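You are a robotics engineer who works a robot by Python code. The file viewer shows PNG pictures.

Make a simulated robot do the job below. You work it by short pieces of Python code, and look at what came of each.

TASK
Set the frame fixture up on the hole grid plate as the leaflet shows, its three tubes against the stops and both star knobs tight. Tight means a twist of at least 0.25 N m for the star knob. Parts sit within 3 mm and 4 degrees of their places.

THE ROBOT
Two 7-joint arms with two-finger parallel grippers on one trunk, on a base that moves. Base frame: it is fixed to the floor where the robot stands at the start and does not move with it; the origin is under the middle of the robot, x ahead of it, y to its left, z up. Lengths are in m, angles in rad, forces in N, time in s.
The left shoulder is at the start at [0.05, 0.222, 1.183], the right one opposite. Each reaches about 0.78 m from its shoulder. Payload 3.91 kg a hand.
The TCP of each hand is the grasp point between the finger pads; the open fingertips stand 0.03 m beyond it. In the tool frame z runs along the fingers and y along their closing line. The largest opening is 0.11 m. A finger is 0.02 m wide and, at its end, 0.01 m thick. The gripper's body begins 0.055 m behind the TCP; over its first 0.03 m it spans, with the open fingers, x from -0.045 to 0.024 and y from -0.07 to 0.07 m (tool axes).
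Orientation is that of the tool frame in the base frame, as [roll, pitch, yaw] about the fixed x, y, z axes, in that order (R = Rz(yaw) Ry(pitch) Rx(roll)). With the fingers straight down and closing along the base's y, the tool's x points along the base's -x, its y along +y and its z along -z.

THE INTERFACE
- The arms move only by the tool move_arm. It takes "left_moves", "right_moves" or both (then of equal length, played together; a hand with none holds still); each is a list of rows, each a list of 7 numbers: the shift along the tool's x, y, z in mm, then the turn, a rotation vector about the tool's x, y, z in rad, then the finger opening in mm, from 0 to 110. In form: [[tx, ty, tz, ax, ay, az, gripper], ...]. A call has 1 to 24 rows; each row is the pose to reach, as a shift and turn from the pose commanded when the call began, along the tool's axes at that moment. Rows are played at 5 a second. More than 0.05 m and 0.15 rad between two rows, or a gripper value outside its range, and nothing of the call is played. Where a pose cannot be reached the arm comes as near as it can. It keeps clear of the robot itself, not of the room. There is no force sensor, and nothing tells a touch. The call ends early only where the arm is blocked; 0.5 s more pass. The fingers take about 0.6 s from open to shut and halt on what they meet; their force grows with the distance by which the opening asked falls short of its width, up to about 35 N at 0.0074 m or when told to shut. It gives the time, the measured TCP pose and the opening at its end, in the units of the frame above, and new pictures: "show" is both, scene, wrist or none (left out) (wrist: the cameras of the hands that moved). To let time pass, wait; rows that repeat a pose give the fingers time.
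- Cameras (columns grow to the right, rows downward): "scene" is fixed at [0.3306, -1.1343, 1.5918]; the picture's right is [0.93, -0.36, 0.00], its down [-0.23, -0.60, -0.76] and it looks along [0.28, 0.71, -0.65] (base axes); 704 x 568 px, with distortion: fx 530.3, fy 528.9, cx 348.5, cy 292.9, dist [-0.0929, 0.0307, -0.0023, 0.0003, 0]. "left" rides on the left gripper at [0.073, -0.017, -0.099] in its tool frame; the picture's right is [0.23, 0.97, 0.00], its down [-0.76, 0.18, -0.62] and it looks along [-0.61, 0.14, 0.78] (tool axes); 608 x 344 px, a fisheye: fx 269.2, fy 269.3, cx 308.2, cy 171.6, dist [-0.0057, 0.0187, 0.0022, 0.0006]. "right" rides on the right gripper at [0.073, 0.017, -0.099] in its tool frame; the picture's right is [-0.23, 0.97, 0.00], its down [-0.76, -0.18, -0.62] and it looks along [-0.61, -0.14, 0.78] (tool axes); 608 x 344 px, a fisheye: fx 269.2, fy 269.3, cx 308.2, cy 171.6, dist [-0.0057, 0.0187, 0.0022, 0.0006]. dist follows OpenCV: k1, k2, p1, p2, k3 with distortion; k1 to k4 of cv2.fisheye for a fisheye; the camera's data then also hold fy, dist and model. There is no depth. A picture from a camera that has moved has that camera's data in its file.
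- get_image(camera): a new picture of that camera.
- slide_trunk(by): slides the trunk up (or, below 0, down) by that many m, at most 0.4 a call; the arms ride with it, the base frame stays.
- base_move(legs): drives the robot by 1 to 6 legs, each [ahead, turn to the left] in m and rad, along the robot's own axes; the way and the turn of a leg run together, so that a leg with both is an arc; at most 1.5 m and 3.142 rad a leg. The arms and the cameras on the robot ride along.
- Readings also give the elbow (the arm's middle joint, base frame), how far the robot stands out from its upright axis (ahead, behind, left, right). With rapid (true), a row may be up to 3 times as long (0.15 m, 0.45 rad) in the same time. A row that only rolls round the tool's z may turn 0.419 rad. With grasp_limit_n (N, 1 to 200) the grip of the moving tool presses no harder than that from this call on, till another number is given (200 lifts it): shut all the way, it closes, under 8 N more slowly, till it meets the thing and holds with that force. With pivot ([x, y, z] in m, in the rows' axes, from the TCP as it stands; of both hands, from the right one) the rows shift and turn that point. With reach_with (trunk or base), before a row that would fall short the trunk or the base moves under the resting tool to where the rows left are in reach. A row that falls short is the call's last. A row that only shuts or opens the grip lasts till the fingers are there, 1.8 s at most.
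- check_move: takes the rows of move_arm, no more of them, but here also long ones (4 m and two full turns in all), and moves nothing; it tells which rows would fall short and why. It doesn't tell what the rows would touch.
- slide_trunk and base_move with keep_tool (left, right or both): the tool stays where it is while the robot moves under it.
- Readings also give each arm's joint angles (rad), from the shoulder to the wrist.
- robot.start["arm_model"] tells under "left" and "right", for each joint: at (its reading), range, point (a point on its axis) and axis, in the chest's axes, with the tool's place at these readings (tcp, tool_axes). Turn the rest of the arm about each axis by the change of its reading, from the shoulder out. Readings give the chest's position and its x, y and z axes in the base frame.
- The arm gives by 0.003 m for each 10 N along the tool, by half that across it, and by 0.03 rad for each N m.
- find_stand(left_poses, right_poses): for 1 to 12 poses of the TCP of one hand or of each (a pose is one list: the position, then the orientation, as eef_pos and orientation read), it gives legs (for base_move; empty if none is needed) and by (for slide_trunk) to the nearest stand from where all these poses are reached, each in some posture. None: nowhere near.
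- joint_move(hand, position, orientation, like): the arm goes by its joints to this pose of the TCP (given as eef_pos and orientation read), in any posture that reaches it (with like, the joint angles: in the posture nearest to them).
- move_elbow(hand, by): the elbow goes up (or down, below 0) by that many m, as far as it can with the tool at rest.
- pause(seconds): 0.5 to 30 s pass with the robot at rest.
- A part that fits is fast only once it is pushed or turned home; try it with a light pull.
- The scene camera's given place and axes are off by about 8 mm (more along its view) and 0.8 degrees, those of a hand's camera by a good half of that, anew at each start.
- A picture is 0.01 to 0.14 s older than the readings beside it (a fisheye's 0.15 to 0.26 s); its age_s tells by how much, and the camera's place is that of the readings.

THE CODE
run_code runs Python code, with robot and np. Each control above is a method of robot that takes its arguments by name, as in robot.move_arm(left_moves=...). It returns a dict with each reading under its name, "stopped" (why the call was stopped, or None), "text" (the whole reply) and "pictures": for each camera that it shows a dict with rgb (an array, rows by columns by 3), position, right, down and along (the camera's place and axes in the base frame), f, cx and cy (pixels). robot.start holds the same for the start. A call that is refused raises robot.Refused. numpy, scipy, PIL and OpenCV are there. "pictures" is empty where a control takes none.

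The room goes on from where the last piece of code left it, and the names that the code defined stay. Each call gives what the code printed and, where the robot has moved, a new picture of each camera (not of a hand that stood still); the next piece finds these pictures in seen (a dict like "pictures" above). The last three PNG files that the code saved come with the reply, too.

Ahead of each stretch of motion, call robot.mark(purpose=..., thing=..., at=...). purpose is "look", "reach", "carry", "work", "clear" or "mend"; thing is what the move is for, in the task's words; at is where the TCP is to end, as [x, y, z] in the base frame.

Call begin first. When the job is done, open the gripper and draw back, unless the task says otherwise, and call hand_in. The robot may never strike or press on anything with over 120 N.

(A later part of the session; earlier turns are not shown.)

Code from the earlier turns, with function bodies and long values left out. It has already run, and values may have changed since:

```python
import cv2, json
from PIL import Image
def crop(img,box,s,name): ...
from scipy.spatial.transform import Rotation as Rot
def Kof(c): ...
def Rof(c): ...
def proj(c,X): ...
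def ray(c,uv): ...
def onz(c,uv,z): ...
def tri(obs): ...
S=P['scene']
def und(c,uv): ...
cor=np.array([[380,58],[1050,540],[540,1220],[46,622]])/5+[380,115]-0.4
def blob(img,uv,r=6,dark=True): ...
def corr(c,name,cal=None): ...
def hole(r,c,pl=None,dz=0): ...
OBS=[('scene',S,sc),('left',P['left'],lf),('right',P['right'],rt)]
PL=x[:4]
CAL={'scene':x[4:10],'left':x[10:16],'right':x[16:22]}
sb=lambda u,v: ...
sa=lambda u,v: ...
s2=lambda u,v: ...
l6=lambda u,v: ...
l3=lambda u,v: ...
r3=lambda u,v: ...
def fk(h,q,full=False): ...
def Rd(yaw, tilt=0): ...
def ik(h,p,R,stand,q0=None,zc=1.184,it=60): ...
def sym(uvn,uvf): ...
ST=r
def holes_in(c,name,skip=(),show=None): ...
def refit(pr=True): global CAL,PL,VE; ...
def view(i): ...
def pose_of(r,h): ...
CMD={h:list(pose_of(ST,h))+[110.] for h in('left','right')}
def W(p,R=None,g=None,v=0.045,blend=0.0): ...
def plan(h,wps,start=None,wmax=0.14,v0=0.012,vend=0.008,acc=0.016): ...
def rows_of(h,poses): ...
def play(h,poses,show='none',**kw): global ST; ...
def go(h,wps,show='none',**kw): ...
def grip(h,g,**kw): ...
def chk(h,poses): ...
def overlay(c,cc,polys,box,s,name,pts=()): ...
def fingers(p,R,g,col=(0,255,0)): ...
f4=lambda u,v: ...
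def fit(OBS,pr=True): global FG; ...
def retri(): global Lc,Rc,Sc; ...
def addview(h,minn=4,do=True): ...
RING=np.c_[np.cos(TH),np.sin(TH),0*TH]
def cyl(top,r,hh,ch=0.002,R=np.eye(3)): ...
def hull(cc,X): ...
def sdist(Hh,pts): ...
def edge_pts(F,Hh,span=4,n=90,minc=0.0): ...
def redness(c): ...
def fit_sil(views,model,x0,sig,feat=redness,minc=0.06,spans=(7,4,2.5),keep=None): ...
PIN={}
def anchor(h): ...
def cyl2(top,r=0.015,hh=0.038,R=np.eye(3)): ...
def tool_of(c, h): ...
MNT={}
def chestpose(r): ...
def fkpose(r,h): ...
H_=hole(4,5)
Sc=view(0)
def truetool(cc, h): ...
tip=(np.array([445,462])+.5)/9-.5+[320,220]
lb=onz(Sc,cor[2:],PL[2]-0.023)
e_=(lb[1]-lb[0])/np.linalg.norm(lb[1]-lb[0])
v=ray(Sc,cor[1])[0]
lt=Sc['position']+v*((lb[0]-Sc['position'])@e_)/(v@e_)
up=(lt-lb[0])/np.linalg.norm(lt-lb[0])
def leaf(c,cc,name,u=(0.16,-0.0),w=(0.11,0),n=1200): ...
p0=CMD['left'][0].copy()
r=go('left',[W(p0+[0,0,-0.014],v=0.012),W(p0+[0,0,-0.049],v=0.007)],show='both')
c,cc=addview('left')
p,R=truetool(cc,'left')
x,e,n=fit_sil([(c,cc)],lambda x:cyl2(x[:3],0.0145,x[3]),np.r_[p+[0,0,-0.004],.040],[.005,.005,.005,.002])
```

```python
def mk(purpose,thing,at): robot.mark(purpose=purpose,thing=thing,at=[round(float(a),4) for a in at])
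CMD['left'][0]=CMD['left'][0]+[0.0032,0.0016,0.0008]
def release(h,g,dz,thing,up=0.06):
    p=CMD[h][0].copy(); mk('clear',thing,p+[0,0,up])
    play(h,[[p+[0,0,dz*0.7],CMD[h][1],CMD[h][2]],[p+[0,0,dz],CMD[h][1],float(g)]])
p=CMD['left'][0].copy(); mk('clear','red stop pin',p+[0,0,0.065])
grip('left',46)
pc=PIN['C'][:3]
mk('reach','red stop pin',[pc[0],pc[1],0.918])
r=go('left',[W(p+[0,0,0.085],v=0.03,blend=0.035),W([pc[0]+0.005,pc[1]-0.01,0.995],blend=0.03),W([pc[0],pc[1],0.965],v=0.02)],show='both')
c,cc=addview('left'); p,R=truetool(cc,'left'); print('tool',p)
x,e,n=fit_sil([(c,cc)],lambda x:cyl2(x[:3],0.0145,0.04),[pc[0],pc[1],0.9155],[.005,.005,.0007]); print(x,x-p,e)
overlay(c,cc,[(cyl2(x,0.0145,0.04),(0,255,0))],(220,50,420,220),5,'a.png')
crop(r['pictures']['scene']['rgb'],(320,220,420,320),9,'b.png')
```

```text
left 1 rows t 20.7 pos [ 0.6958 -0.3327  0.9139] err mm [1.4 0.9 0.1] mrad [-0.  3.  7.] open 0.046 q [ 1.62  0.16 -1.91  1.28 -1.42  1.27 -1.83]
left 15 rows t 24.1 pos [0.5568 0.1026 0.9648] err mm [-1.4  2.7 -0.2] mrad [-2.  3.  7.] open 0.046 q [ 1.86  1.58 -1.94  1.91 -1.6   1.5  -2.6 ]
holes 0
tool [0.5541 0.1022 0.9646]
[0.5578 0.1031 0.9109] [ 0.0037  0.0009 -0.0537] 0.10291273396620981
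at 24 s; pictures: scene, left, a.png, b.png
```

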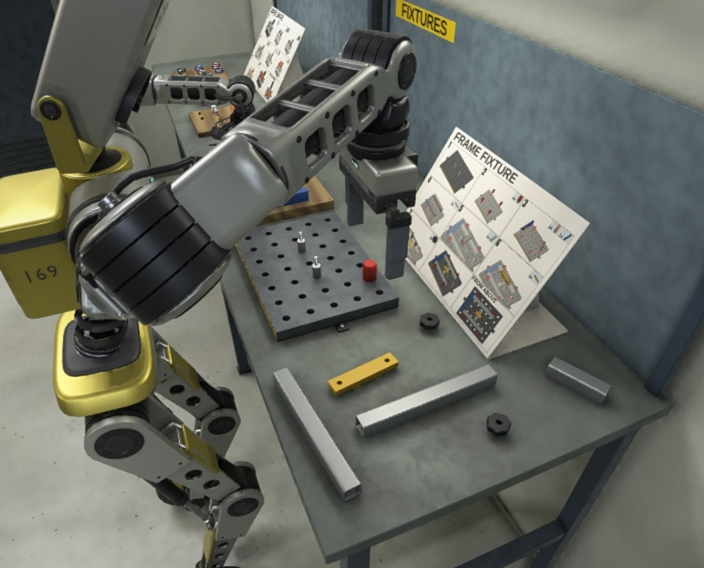

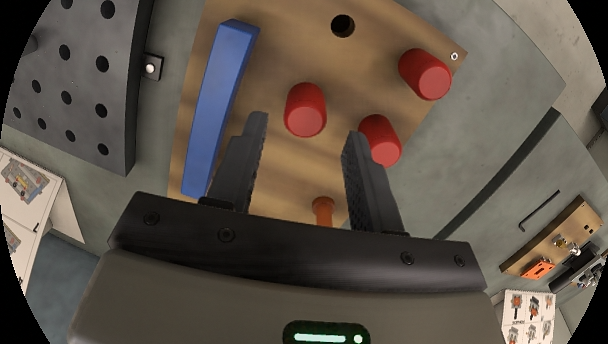

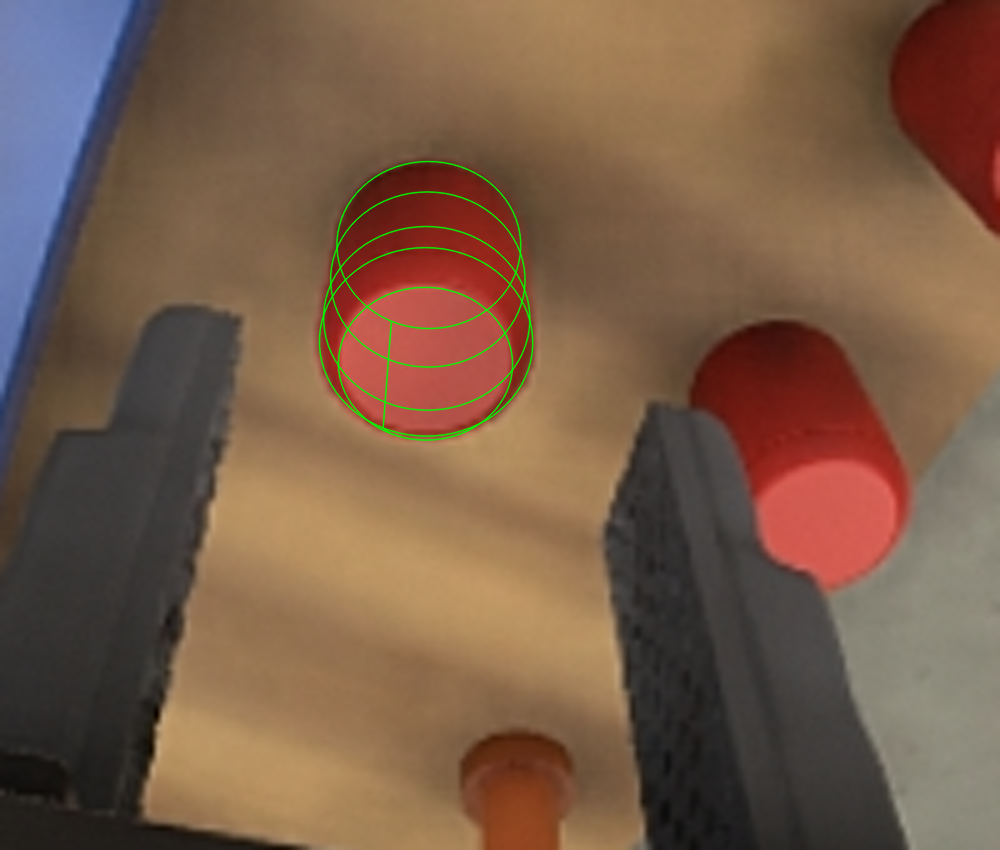

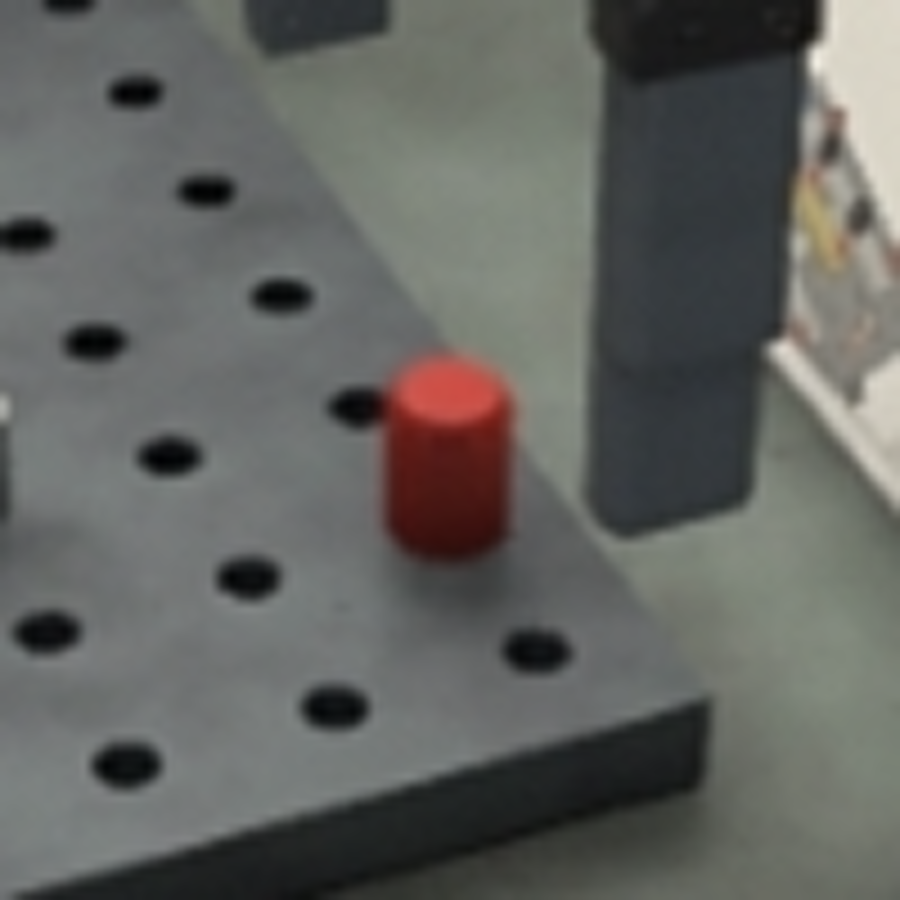

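```python
def find_red(c,cc,guess,z=0.9155):
    x,e,n=fit_sil([(c,cc)],lambda x:cyl2([x[0],x[1],z],x[2],0.04),[guess[0],guess[1],0.0145],[.005,.005,.002]); return np.array([x[0],x[1],z]),x[2],e
def pick_place_red(c,cc,guess,hk,Rt):
    p,R=truetool(cc,'left'); x,rr,e=find_red(c,cc,guess); d=x-p; print('pin',x,'r',rr,'fit',e,'delta',d)
    assert np.linalg.norm(d[:2])<0.008 and e<0.5
    q=CMD['left'][0]+d+[0,0,0.003]
    go('left',[W(q+[0,0,0.03],g=44,v=0.02),W(q,v=0.015)])
    grip('left',0); assert 0.026<ST['left_opening']<0.032
    H_=hole(*hk); mk('carry','red stop pin',H_+[0,0,0.043])
    hov=np.array([H_[0],H_[1],0.958])
    return go('left',[W(q+[0,0,0.028],v=0.012),W(q+[0,0,0.092],v=0.035,blend=0.02),W(hov+[0,0,0.05],Rt,blend=0.03),W(hov,v=0.02)],show='both')
def aim_red(hk):
    c,cc=addview('left'); p,R=truetool(cc,'left')
    x,e,n=fit_sil([(c,cc)],lambda x:cyl2(x[:3],0.0145,x[3]),np.r_[p+[0,0,-0.003],.0406],[.005,.005,.005,.002])
    d=hole(*hk)+[0.0003,0.0004,0.0401]-x[:3]; print('in hand',x[:3]-p,x[3],'fit',e,'delta',d)
    overlay(c,cc,[(cyl2(x[:3],0.0145,x[3]),(0,255,0)),(hole(*hk)+RING*0.008,(255,255,0))],(220,40,400,220),5,'a.png')
    return d
r=pick_place_red(c,cc,PIN['C'],(4,1),Rd(0.2))
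d=aim_red((4,1))
```

```text
pin [0.5557 0.1022 0.9155] r 0.014026267633992234 fit 0.20084781412946673 delta [ 0.0017  0.0001 -0.0491]
left 4 rows t 25.2 pos [0.559  0.1014 0.92  ] err mm [-0.9  1.5  1.1] mrad [-2.  3.  7.] open 0.0439 q [ 1.76  1.54 -1.99  1.88 -1.63  1.35 -2.59]
left 1 rows t 25.7 pos [0.5591 0.1012 0.9201] err mm [-0.8  1.3  1.2] mrad [-0.  3.  7.] open 0.0291 q [ 1.76  1.54 -1.99  1.88 -1.64  1.35 -2.59]
left 14 rows t 29.0 pos [ 0.6928 -0.1327  0.9583] err mm [1.5 0.3 0.3] mrad [-0.  3.  7.] open 0.0291 q [ 1.75  0.73 -1.93  1.6  -1.44  1.33 -2.09]
holes 6
cost 60.147075709350176 sd [0.0006 0.0003 0.0014 0.0007] finger [0.0095 0.0007 0.0299] [ 0.3  0.3  0.  -1.7  0.7  0.  -0.4  0.9 -0.2  0.3  0.6 -0.9  0.  -0.2 -0.1  1.4]
PL [ 0.5926 -0.2343  0.8768  0.0117] 
L [ 0.003  -0.0021 -0.009  -0.0033  0.001  -0.0023] 
R [ 0.0087  0.0029  0.0062  0.0004  0.0049 -0.0044] 
S [ 0.0009  0.0078  0.0096 -0.0006  0.004   0.0133]
last views (mm, mrad)
 [[-0.2 -0.7  0.4  0.6  0.3  1. ]
 [-0.9  0.8 -0.5 -0.8  0.  -0.3]
 [-0.2 -0.7  0.5  0.6 -1.2  0. ]
 [ 0.3  0.   0.4 -0.2  0.7 -0.4]]
in hand [ 0.0017  0.0009 -0.0065] 0.04067603705162765 fit 0.2006622103747162 delta [-0.0017 -0.0013 -0.0359]
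at 29 s; pictures: scene, left, a.png
```

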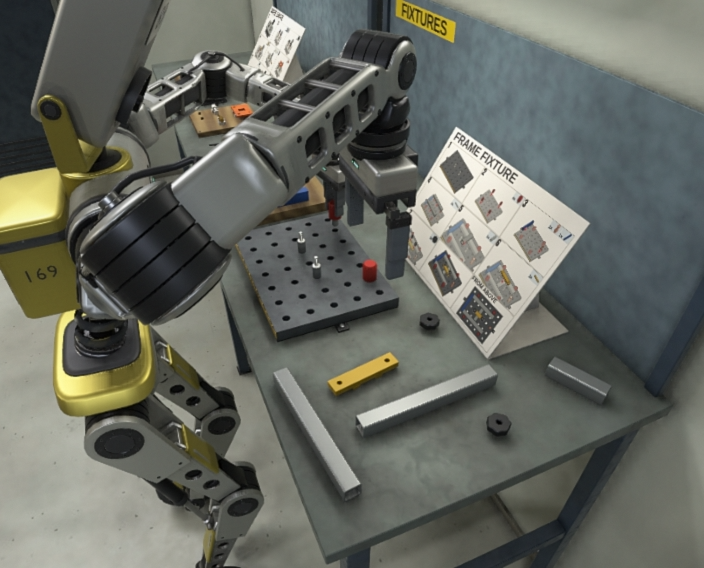

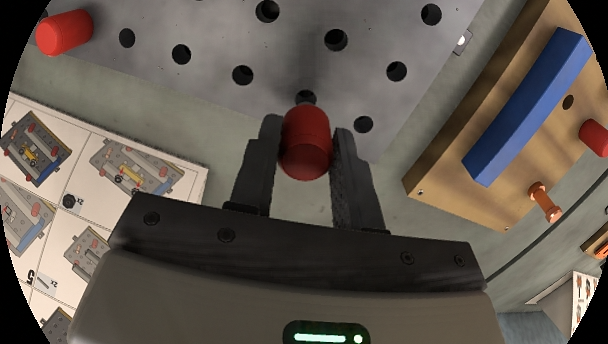

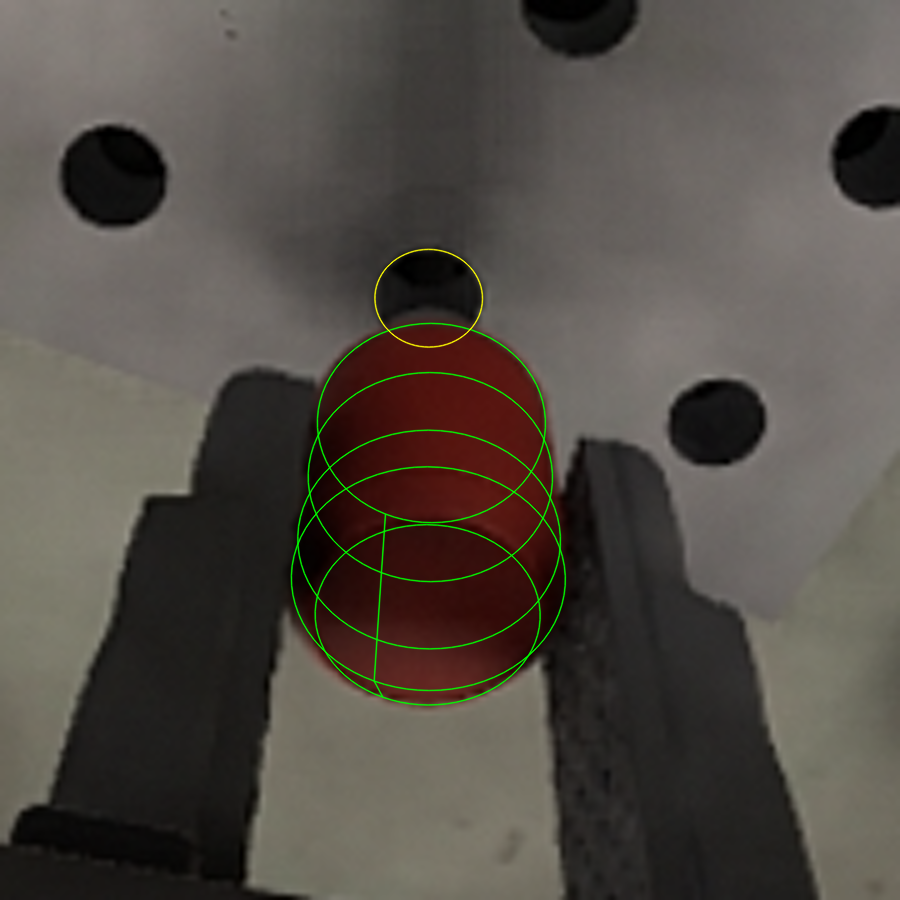

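```python
def aim_red(hk,zin=None,new=True):
    c,cc=addview('left') if new else (OBS[-1][1],view(len(OBS)-1))
    p,R=truetool(cc,'left'); Sc=view(0); cs=robot.get_image(camera='scene')['pictures']['scene']
    x,e,n=fit_sil([(c,cc)],lambda x:cyl2([x[0],x[1],p[2]+zin],x[2],0.0406),[p[0],p[1],.0145],[.005,.005,.002])
    X=np.array([x[0],x[1],p[2]+zin]); d=hole(*hk)+[0.0003,0.0004,0.0401]-X; print('in hand',X-p,'r',x[2],'fit',e,'delta',d)
    overlay(c,cc,[(cyl2(X,x[2],.0406),(0,255,0)),(hole(*hk)+RING*0.008,(255,255,0))],(220,40,400,220),5,'a.png')
    u=proj(Sc,hole(*hk))[0].round().astype(int)
    overlay(cs,Sc,[(X+RING*.0075-[0,0,.058],(0,255,0)),(X+RING*.0145-[0,0,.04],(0,255,0)),(hole(*hk)+RING*0.008,(255,255,0))],(u[0]-25,u[1]-45,u[0]+25,u[1]+15),14,'b.png')
    return d
d=aim_red((4,1),-0.0045,False)
```

```text
in hand [ 0.0005  0.0004 -0.0045] r 0.014199111434390859 fit 0.27373704220017775 delta [-0.0005 -0.0008 -0.038 ]
at 29 s; pictures: a.png, b.png
```

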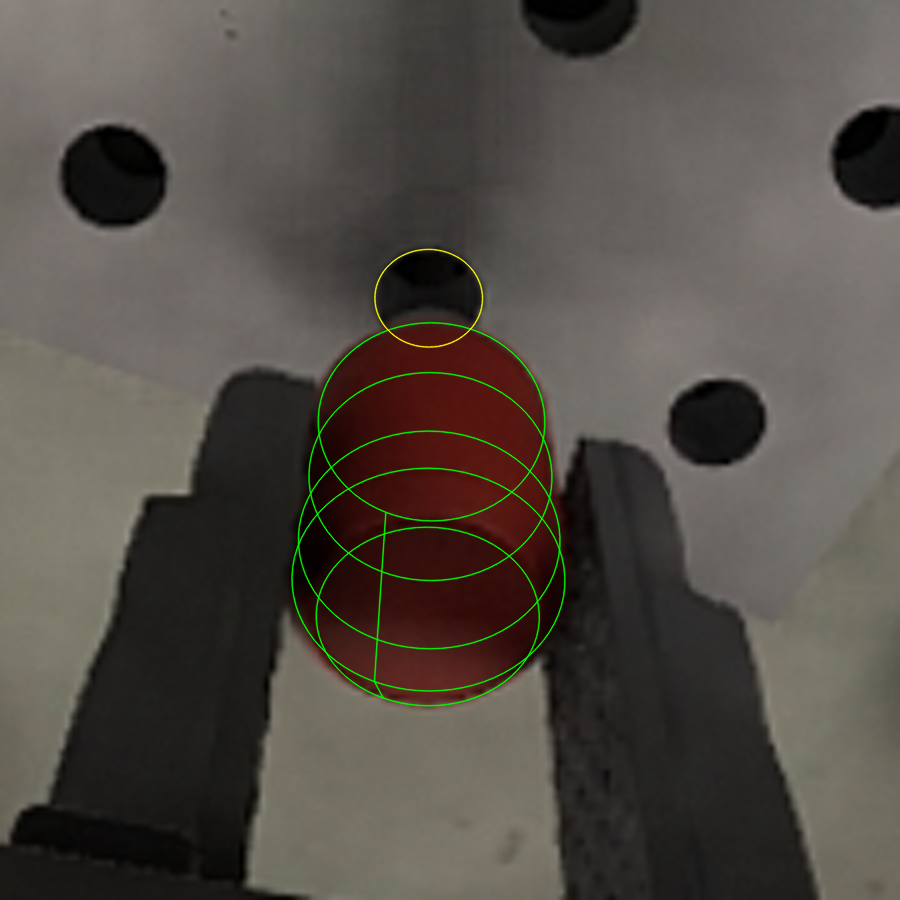

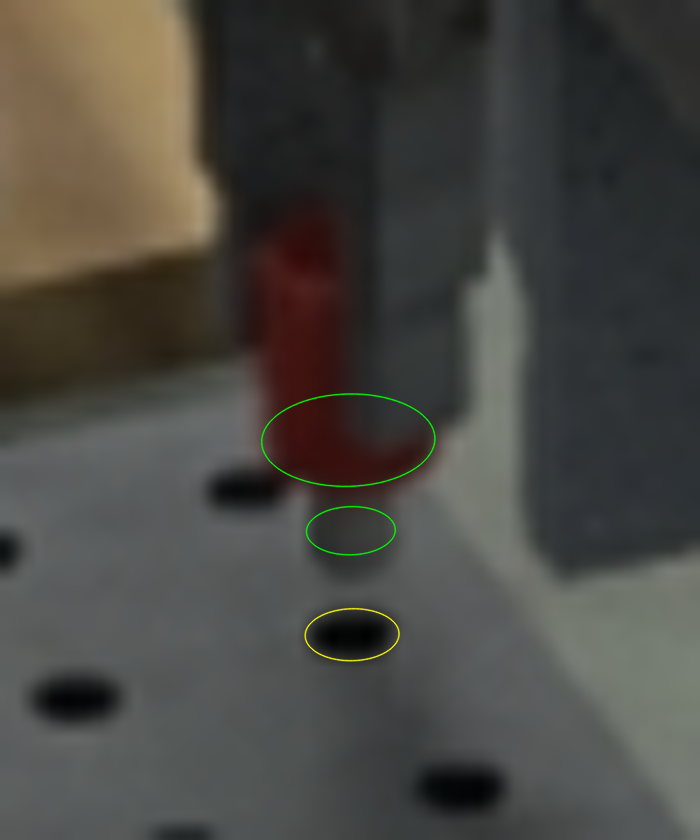

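```python
def insert(h,d,thing,press=0.006,tol=0.002):
    p0=CMD[h][0].copy(); m0=pose_of(ST,h)[0]; mk('work',thing,m0+d)
    go(h,[W(p0+[d[0],d[1],-0.008],v=0.012),W(p0+d-[0,0,press],v=0.008)])
    m1=pose_of(ST,h)[0]; print('short of seat mm',((m1-m0-d)*1000).round(1))
    assert (m1-m0-d)[2]<tol,'not seated'
def let_go(h,g,thing,press=0.006):
    p=CMD[h][0]+[0,0,press-0.001]; mk('clear',thing,p+[0,0,0.06])
    play(h,[[p,CMD[h][1],CMD[h][2]],[p,CMD[h][1],float(g)],[p,CMD[h][1],float(g)]])
def to_hover(h,pt,R,g,thing,zt=0.995,zh=0.965,zg=0.918):
    p=CMD[h][0].copy(); mk('reach',thing,[pt[0],pt[1],zg])
    return go(h,[W([p[0],p[1],zt+0.005],v=0.03,blend=0.035),W([pt[0],pt[1],zt],R,g,blend=0.025),W([pt[0],pt[1],zh],v=0.02)],show='both')
insert('left',d,'red stop pin')
let_go('left',46,'red stop pin')
r=to_hover('left',PIN['B'][:3]+[0.001,-0.002,0],Rd(0.2),46,'red stop pin')
c,cc=addview('left'); print(find_red(c,cc,PIN['B']),truetool(cc,'left')[0])
```

```text
left 6 rows t 30.7 pos [ 0.6909 -0.1333  0.9217] err mm [0.1 0.5 7.7] mrad [ 1. -3.  6.] open 0.0291 q [ 1.68  0.72 -1.95  1.59 -1.49  1.26 -2.08]
short of seat mm [-1.4  0.2  1.4]
left 3 rows t 31.5 pos [ 0.6906 -0.1326  0.9207] err mm [-0.2  1.2  1.7] mrad [ 1. -3.  6.] open 0.0459 q [ 1.68  0.72 -1.95  1.6  -1.5   1.26 -2.08]
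left 13 rows t 34.7 pos [0.4928 0.1613 0.964 ] err mm [-1.  -0.5 -1. ] mrad [ 1. -3.  6.] open 0.0459 q [ 1.95  1.85 -1.94  1.94 -1.67  1.6  -2.82]
holes 7
cost 64.52027494644716 sd [0.0006 0.0003 0.0013 0.0007] finger [0.0095 0.0006 0.0299] [ 0.3  0.4 -0.  -1.6  0.7 -0.  -0.4  0.8 -0.2  0.3  0.6 -0.9 -0.  -0.2 -0.1  1.4]
PL [ 0.5927 -0.2343  0.8768  0.0112] 
L [ 0.003  -0.0021 -0.0089 -0.0034  0.0009 -0.0019] 
R [ 0.0088  0.0029  0.0062  0.0004  0.0047 -0.0041] 
S [ 0.0006  0.0078  0.0095 -0.0007  0.0044  0.0136]
last views (mm, mrad)
 [[-0.9  0.8 -0.6 -0.8 -0.1 -0.3]
 [-0.3 -0.7  0.4  0.6 -1.3 -0. ]
 [ 0.2  0.1  0.4 -0.2  0.6 -0.4]
 [ 0.5 -0.5  0.1  0.3  0.6  0.5]]
(array([0.4937, 0.1644, 0.9155]), np.float64(0.014769646945646376), np.float64(0.10378579688319223)) [0.4914 0.16   0.9641]
at 35 s; pictures: scene, left
```

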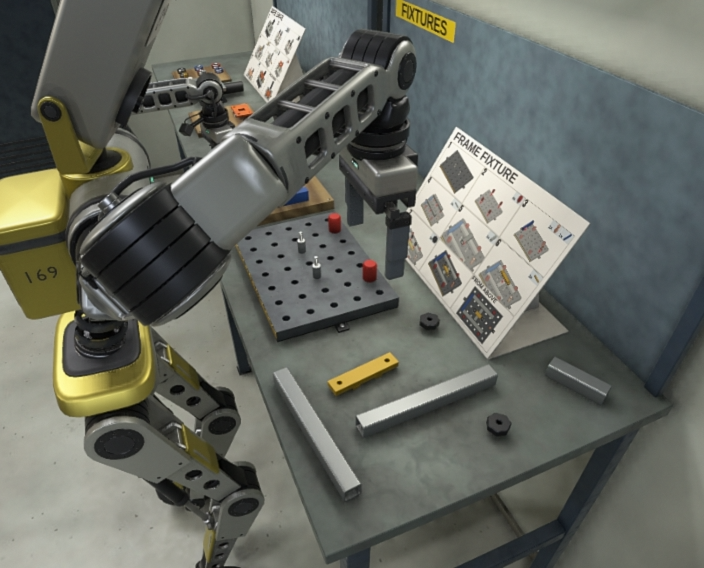

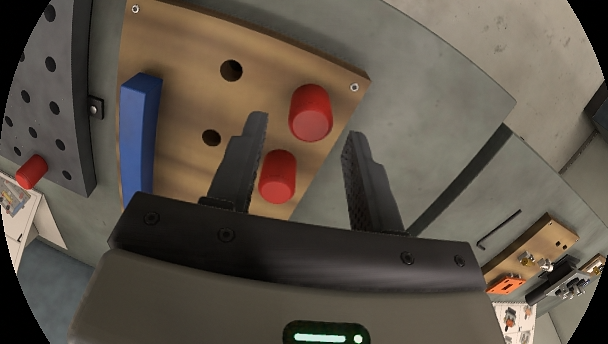

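```python
def pick_place_red(c,cc,guess,hk,Rt):
    global ZG
    p,R=truetool(cc,'left'); x,rr,e=find_red(c,cc,guess); d=x-p; print('pin',x,'r',rr,'fit',e,'delta',d)
    assert np.linalg.norm(d[:2])<0.008 and e<0.5
    q=CMD['left'][0]+d+[0,0,0.003]
    go('left',[W(q+[0,0,0.03],g=44,v=0.02),W(q,v=0.015)])
    grip('left',0); assert 0.026<ST['left_opening']<0.032
    ZG=ST['left_eef_pos'][2]
    H_=hole(*hk); mk('carry','red stop pin',H_+[0,0,0.043])
    hov=np.array([H_[0],H_[1],0.958])
    return go('left',[W(q+[0,0,0.028],v=0.012),W(q+[0,0,0.092],v=0.035,blend=0.02),W(hov+[0,0,0.05],Rt,blend=0.03),W(hov,v=0.02)],show='both')
r=pick_place_red(c,cc,PIN['B'],(0,5),Rd(0.2))
d=aim_red((0,5),0.9156-ZG)
```

```text
pin [0.4937 0.1644 0.9155] r 0.014769646945646376 fit 0.10378579688319223 delta [ 0.0023  0.0044 -0.0486]
left 4 rows t 36.0 pos [0.4943 0.1674 0.9214] err mm [-1.8  1.2  2. ] mrad [ 1. -3.  6.] open 0.0444 q [ 1.96  1.84 -2.11  1.88 -1.72  1.45 -2.84]
left 1 rows t 36.5 pos [0.4944 0.1665 0.9205] err mm [-1.7  0.3  1.1] mrad [-4. -5.  6.] open 0.0287 q [ 1.96  1.84 -2.11  1.89 -1.72  1.45 -2.84]
left 19 rows t 40.7 pos [ 0.4939 -0.3364  0.9565] err mm [ 0.1 -1.  -1.5] mrad [ 0. -3.  8.] open 0.0288 q [ 1.79  0.25 -1.88  2.12 -1.52  1.24 -1.1 ]
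holes 10
cost 97.89209331830722 sd [0.0006 0.0003 0.0013 0.0007] finger [0.0095 0.0007 0.0299] [ 0.4  0.4  0.1 -1.6  0.6 -0.1 -0.4  0.7 -0.3  0.4  0.5 -0.8  0.  -0.2 -0.   1.4]
PL [ 0.5925 -0.2343  0.8766  0.0108] 
L [ 0.0029 -0.0022 -0.0092 -0.0039  0.0013 -0.0015] 
R [ 0.0088  0.003   0.0062  0.0009  0.0043 -0.004 ] 
S [ 0.0001  0.008   0.0096 -0.0007  0.0046  0.0139]
last views (mm, mrad)
 [[-0.1 -0.9  0.8  1.  -1.8 -0.1]
 [ 0.2 -0.1  0.7 -0.1  0.6 -0.4]
 [ 0.6 -0.5  0.2  0.3  0.9  0.7]
 [-0.6  1.5 -2.2 -1.9  0.8 -0.3]]
in hand [ 0.0004  0.0004 -0.0049] r 0.014443607766764458 fit 0.28566562250455213 delta [ 0.0002  0.0003 -0.0373]
at 41 s; pictures: scene, left, a.png, b.png
```

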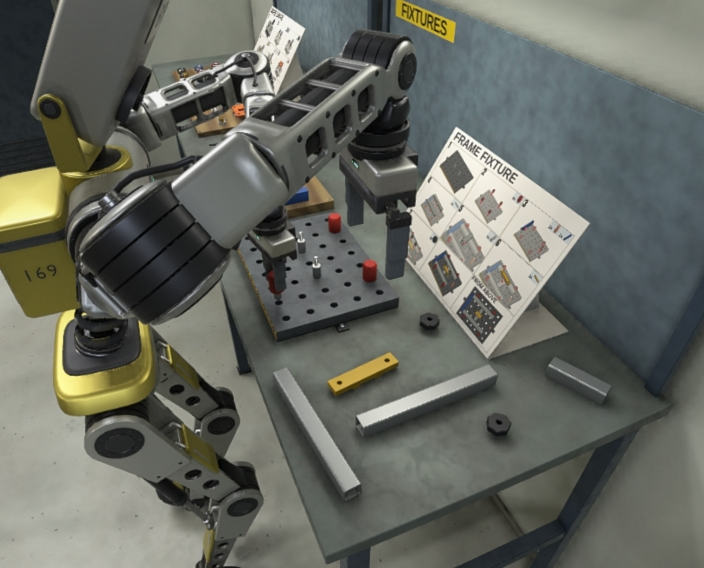

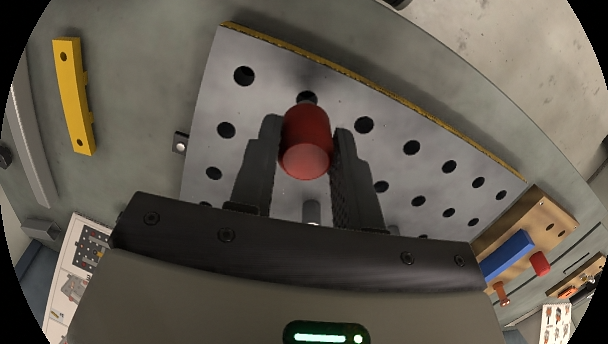

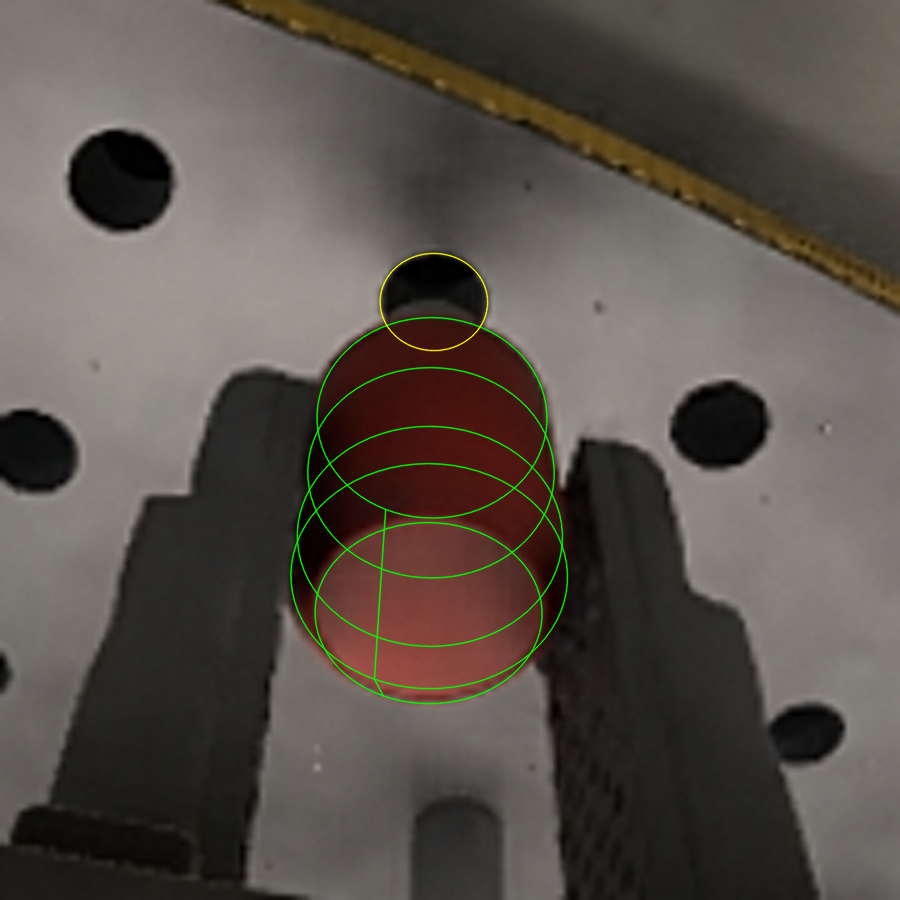

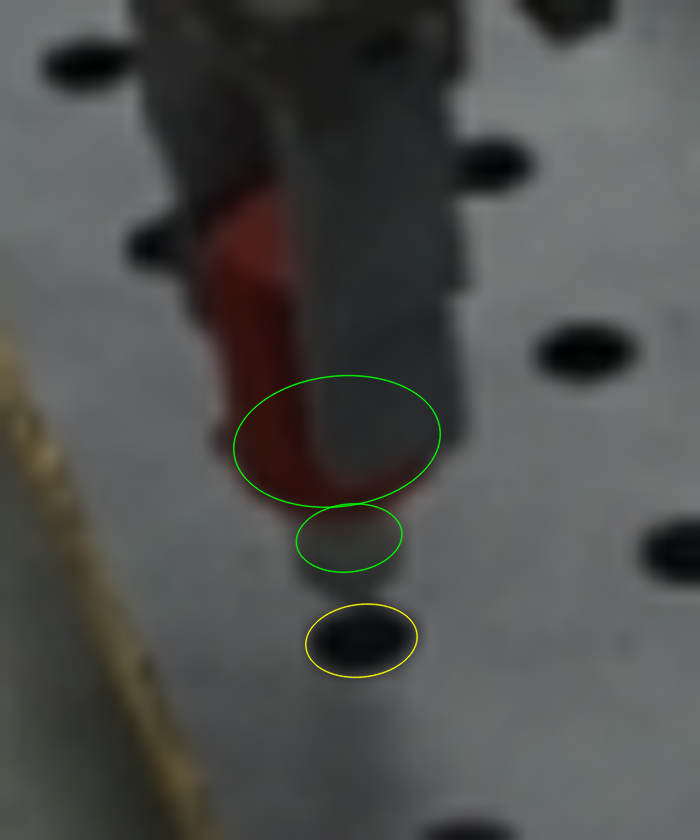

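```python
d[2]=ZG+0.0016-ST['left_eef_pos'][2]
insert('left',d,'red stop pin')
let_go('left',46,'red stop pin')
r=to_hover('left',[0.5585,0.165],Rd(0.25),46,'red stop pin')
c,cc=addview('left'); print(find_red(c,cc,[0.5585,0.165]),truetool(cc,'left')[0])
```

```text
left 5 rows t 42.0 pos [ 0.4941 -0.3359  0.9225] err mm [ 0.1 -0.8  4.9] mrad [ 4. -6.  8.] open 0.0288 q [ 1.72  0.22 -1.95  2.09 -1.62  1.2  -1.08]
short of seat mm [-0.   0.2  0.4]
left 3 rows t 42.9 pos [ 0.4941 -0.336   0.9225] err mm [ 0.1 -0.9 -0.1] mrad [ 4. -6.  8.] open 0.0458 q [ 1.72  0.22 -1.95  2.09 -1.62  1.2  -1.07]
left 16 rows t 46.5 pos [0.5568 0.1635 0.9646] err mm [-1.7 -1.5 -0.4] mrad [1. 2. 3.] open 0.0458 q [ 1.84  1.61 -1.9   1.72 -1.59  1.51 -2.76]
holes 0
(array([0.5544, 0.1645, 0.9155]), np.float64(0.013891646551815625), np.float64(0.18528726555017233)) [0.5563 0.1634 0.9647]
at 46 s; pictures: scene, left
```

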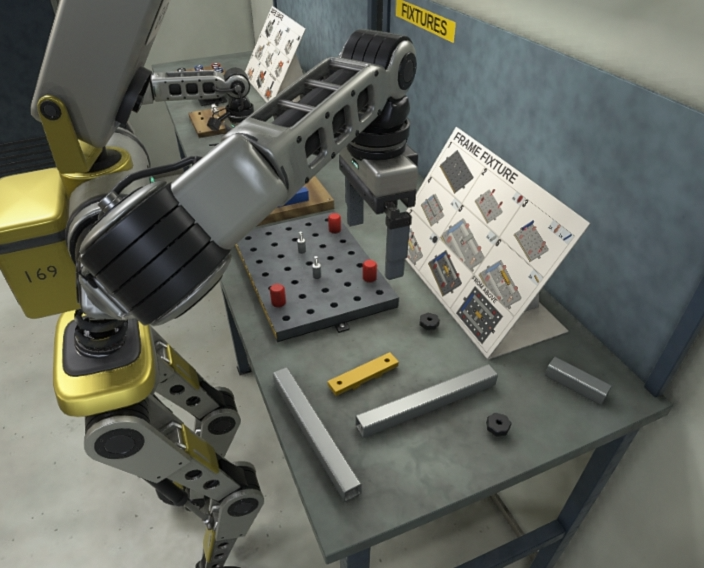

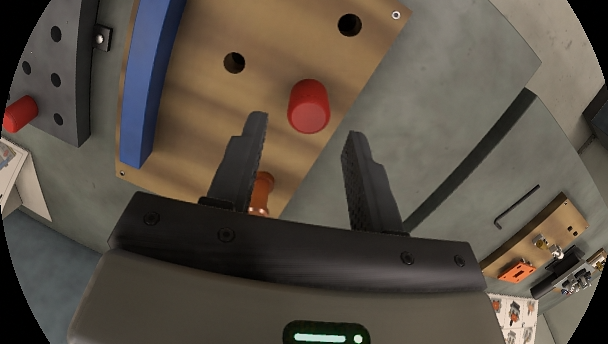

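```python
import time
for i in range(3):
    c2=robot.get_image(camera='left')['pictures']['left']; cc2=corr(c2,'left')
    print(c2['age_s'],c2['position'],c['position'],np.abs(c2['rgb'].astype(float)-c['rgb']).mean(),find_red(c2,cc2,[0.5585,0.165]))
    time.sleep(0.4)
print(find_red(seen['left'],corr(seen['left'],'left'),[0.5585,0.165]))
```

```text
0.234 [0.4921 0.1279 1.0623] [0.4921 0.1279 1.0623] 3.4561323821909427 (array([0.5544, 0.1645, 0.9155]), np.float64(0.013883745352192969), np.float64(0.19435387839009202))
0.234 [0.4921 0.1279 1.0623] [0.4921 0.1279 1.0623] 3.3377256731946146 (array([0.5544, 0.1645, 0.9155]), np.float64(0.013888999742954405), np.float64(0.12220005140911908))
0.234 [0.4921 0.1279 1.0623] [0.4921 0.1279 1.0623] 5.361964823031416 (array([0.5544, 0.1645, 0.9155]), np.float64(0.013884106985480066), np.float64(0.123178602903987))
(array([0.5544, 0.1645, 0.9155]), np.float64(0.013883451849001164), np.float64(0.18819303948003308))
at 46 s; pictures: none, as the robot has not moved
```

```python
def find_red(c,cc,guess,z=0.9155):
    x,e,n=fit_sil([(c,cc)],lambda x:cyl2(x,0.0147,0.04),[guess[0],guess[1],z],[.005,.005,.005]); print('free z',x[2]); return np.array([x[0],x[1],z]),.0147,e
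def go(h,wps,show='none',**kw):
    ps=plan(h,wps)
    if show!='none':
        a,b=(ps[-2] if len(ps)>1 else CMD[h]),ps[-1]
        ps=ps[:-1]+[[b[0]+0.05*(a[0]-b[0]),b[1],b[2]],b]   # ease in, so that the late picture shows the final pose
    return play(h,ps,show,**kw)
r=pick_place_red(c,cc,[0.5585,0.165],(0,1),Rd(0.2))
d=aim_red((0,1),0.9156-ZG)
```

```text
free z 0.9074809191005765
pin [0.5577 0.1663 0.9155] r 0.0147 fit 0.10204714452293764 delta [ 0.0014  0.0029 -0.0492]
left 4 rows t 47.6 pos [0.558  0.1658 0.9206] err mm [-1.9 -2.1  1.8] mrad [1. 2. 3.] open 0.0439 q [ 1.74  1.59 -1.96  1.69 -1.6   1.35 -2.77]
left 1 rows t 48.6 pos [0.5582 0.1656 0.9208] err mm [-1.7 -2.3  2. ] mrad [3. 1. 3.] open 0.0291 q [ 1.74  1.59 -1.96  1.69 -1.6   1.35 -2.77]
left 16 rows t 52.1 pos [ 0.4934 -0.1367  0.9572] err mm [ 1.9 -1.3 -0.8] mrad [2. 0. 8.] open 0.0291 q [ 1.74  1.1  -1.89  2.44 -1.65  1.4  -1.59]
holes 16
cost 109.49535440101077 sd [0.0006 0.0003 0.0013 0.0006] finger [0.0095 0.0007 0.0299] [ 0.4  0.4  0.1 -1.6  0.6 -0.1 -0.5  0.7 -0.3  0.4  0.5 -0.8  0.1 -0.2  0.   1.4]
PL [ 0.5926 -0.2343  0.8764  0.0109] 
L [ 0.003  -0.0021 -0.0092 -0.0037  0.001  -0.0015] 
R [ 0.0088  0.003   0.0063  0.001   0.0042 -0.0042] 
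S [ 0.0003  0.0082  0.0098 -0.0007  0.0045  0.0138]
last views (mm, mrad)
 [[ 0.1 -0.3  0.9 -0.1  0.7 -0.5]
 [ 0.7 -0.6  0.3  0.4  1.2  0.8]
 [-0.6  1.4 -2.  -1.8  0.8 -0.4]
 [ 0.2  0.7 -1.2 -0.3 -1.4  0.7]]
in hand [ 0.0014  0.0007 -0.0052] r 0.014419596850887006 fit 0.3806601254164722 delta [-0.0021 -0.     -0.0374]
at 52 s; pictures: scene, left, a.png, b.png
```

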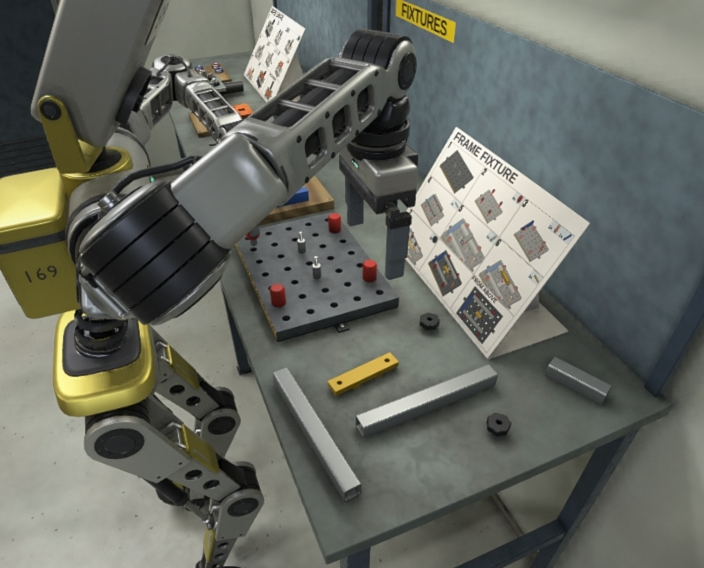

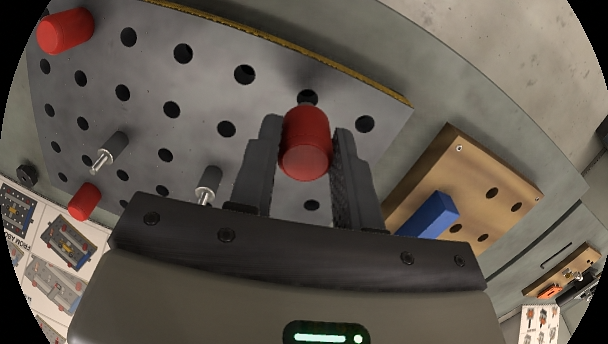

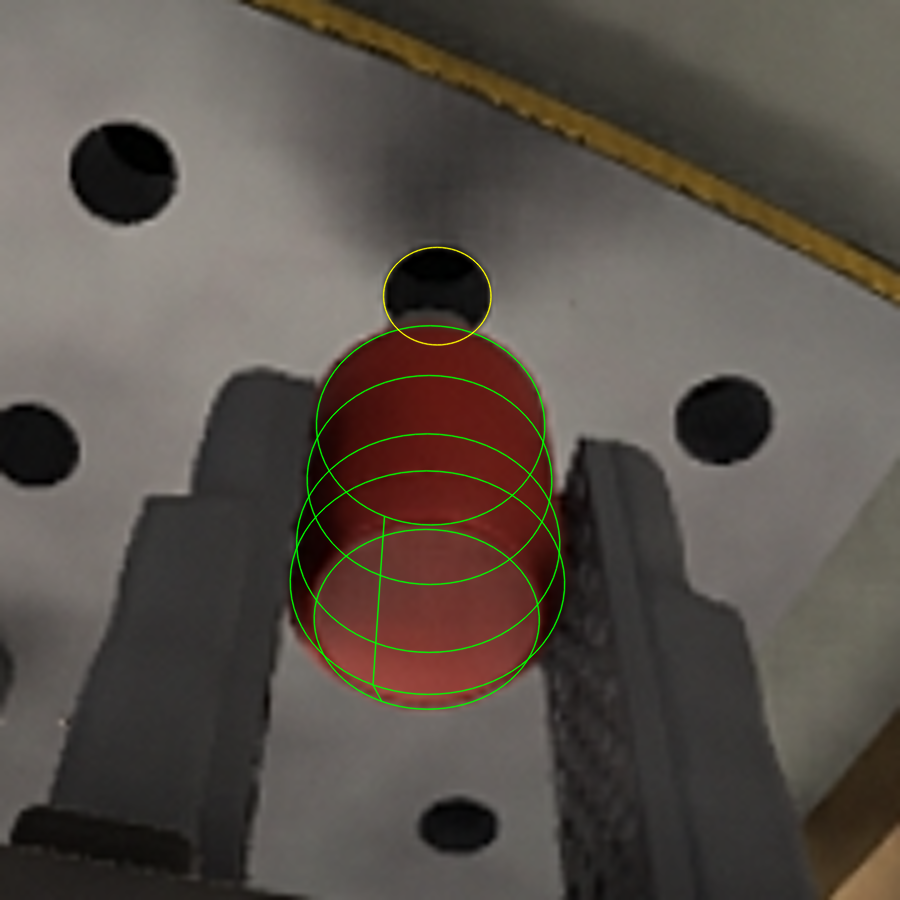

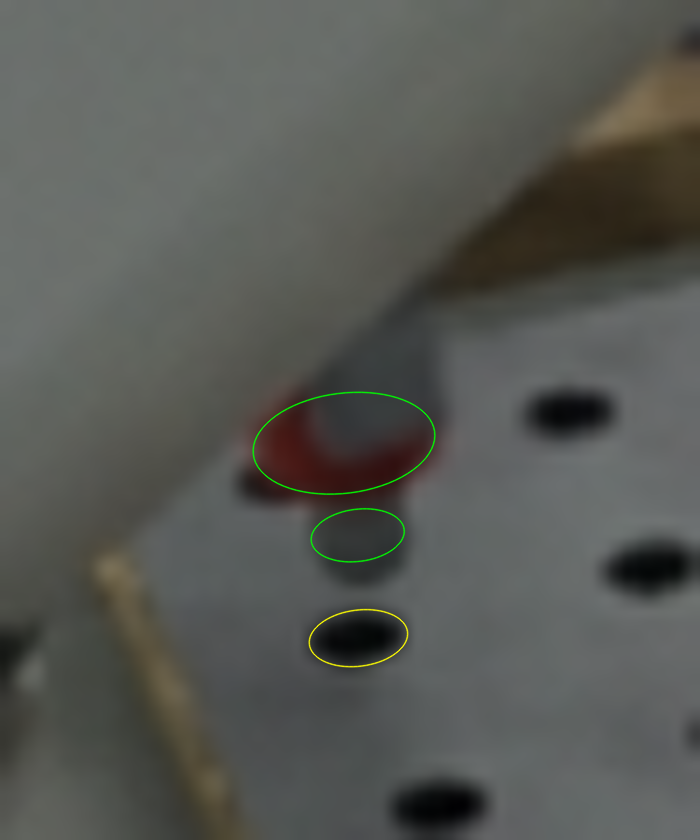

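```python
d[2]=ZG+0.0016-ST['left_eef_pos'][2]
insert('left',d,'red stop pin')
let_go('left',46,'red stop pin')
po=retri()['orange top']; print(po)
r=to_hover('left',[0.658,0.166],Rd(0.35),40,'orange pin',zt=1.0,zh=0.98,zg=0.92)
c,cc=addview('left'); print(truetool(cc,'left')[0])
crop(c['rgb'],(240,50,380,190),7,'a.png')
crop(OBS[8][1]['rgb'],(500,160,600,250),9,'b.png')
crop(S['rgb'],(270,155,300,190),25,'c.png')
```

```text
left 5 rows t 53.6 pos [ 0.4907 -0.1362  0.9232] err mm [ 1.4 -0.8  6. ] mrad [ 4. -2.  7.] open 0.0291 q [ 1.64  1.08 -1.96  2.42 -1.8   1.33 -1.56]
short of seat mm [-0.6  0.5  0.8]
left 3 rows t 54.4 pos [ 0.4894 -0.1373  0.9225] err mm [ 0.1 -1.9  0.3] mrad [ 4. -0.  7.] open 0.0459 q [ 1.64  1.08 -1.96  2.42 -1.8   1.34 -1.55]
[0.6579 0.1653 0.9226]
left 14 rows t 58.8 pos [0.6568 0.1639 0.9832] err mm [-1.2 -2.1  3.2] mrad [ 2.  2. -2.] open 0.0406 q [ 1.72  1.26 -1.81  1.31 -1.5   1.49 -2.74]
holes 0
[0.6556 0.1645 0.9832]
at 59 s; pictures: scene, left, a.png, b.png, c.png
```

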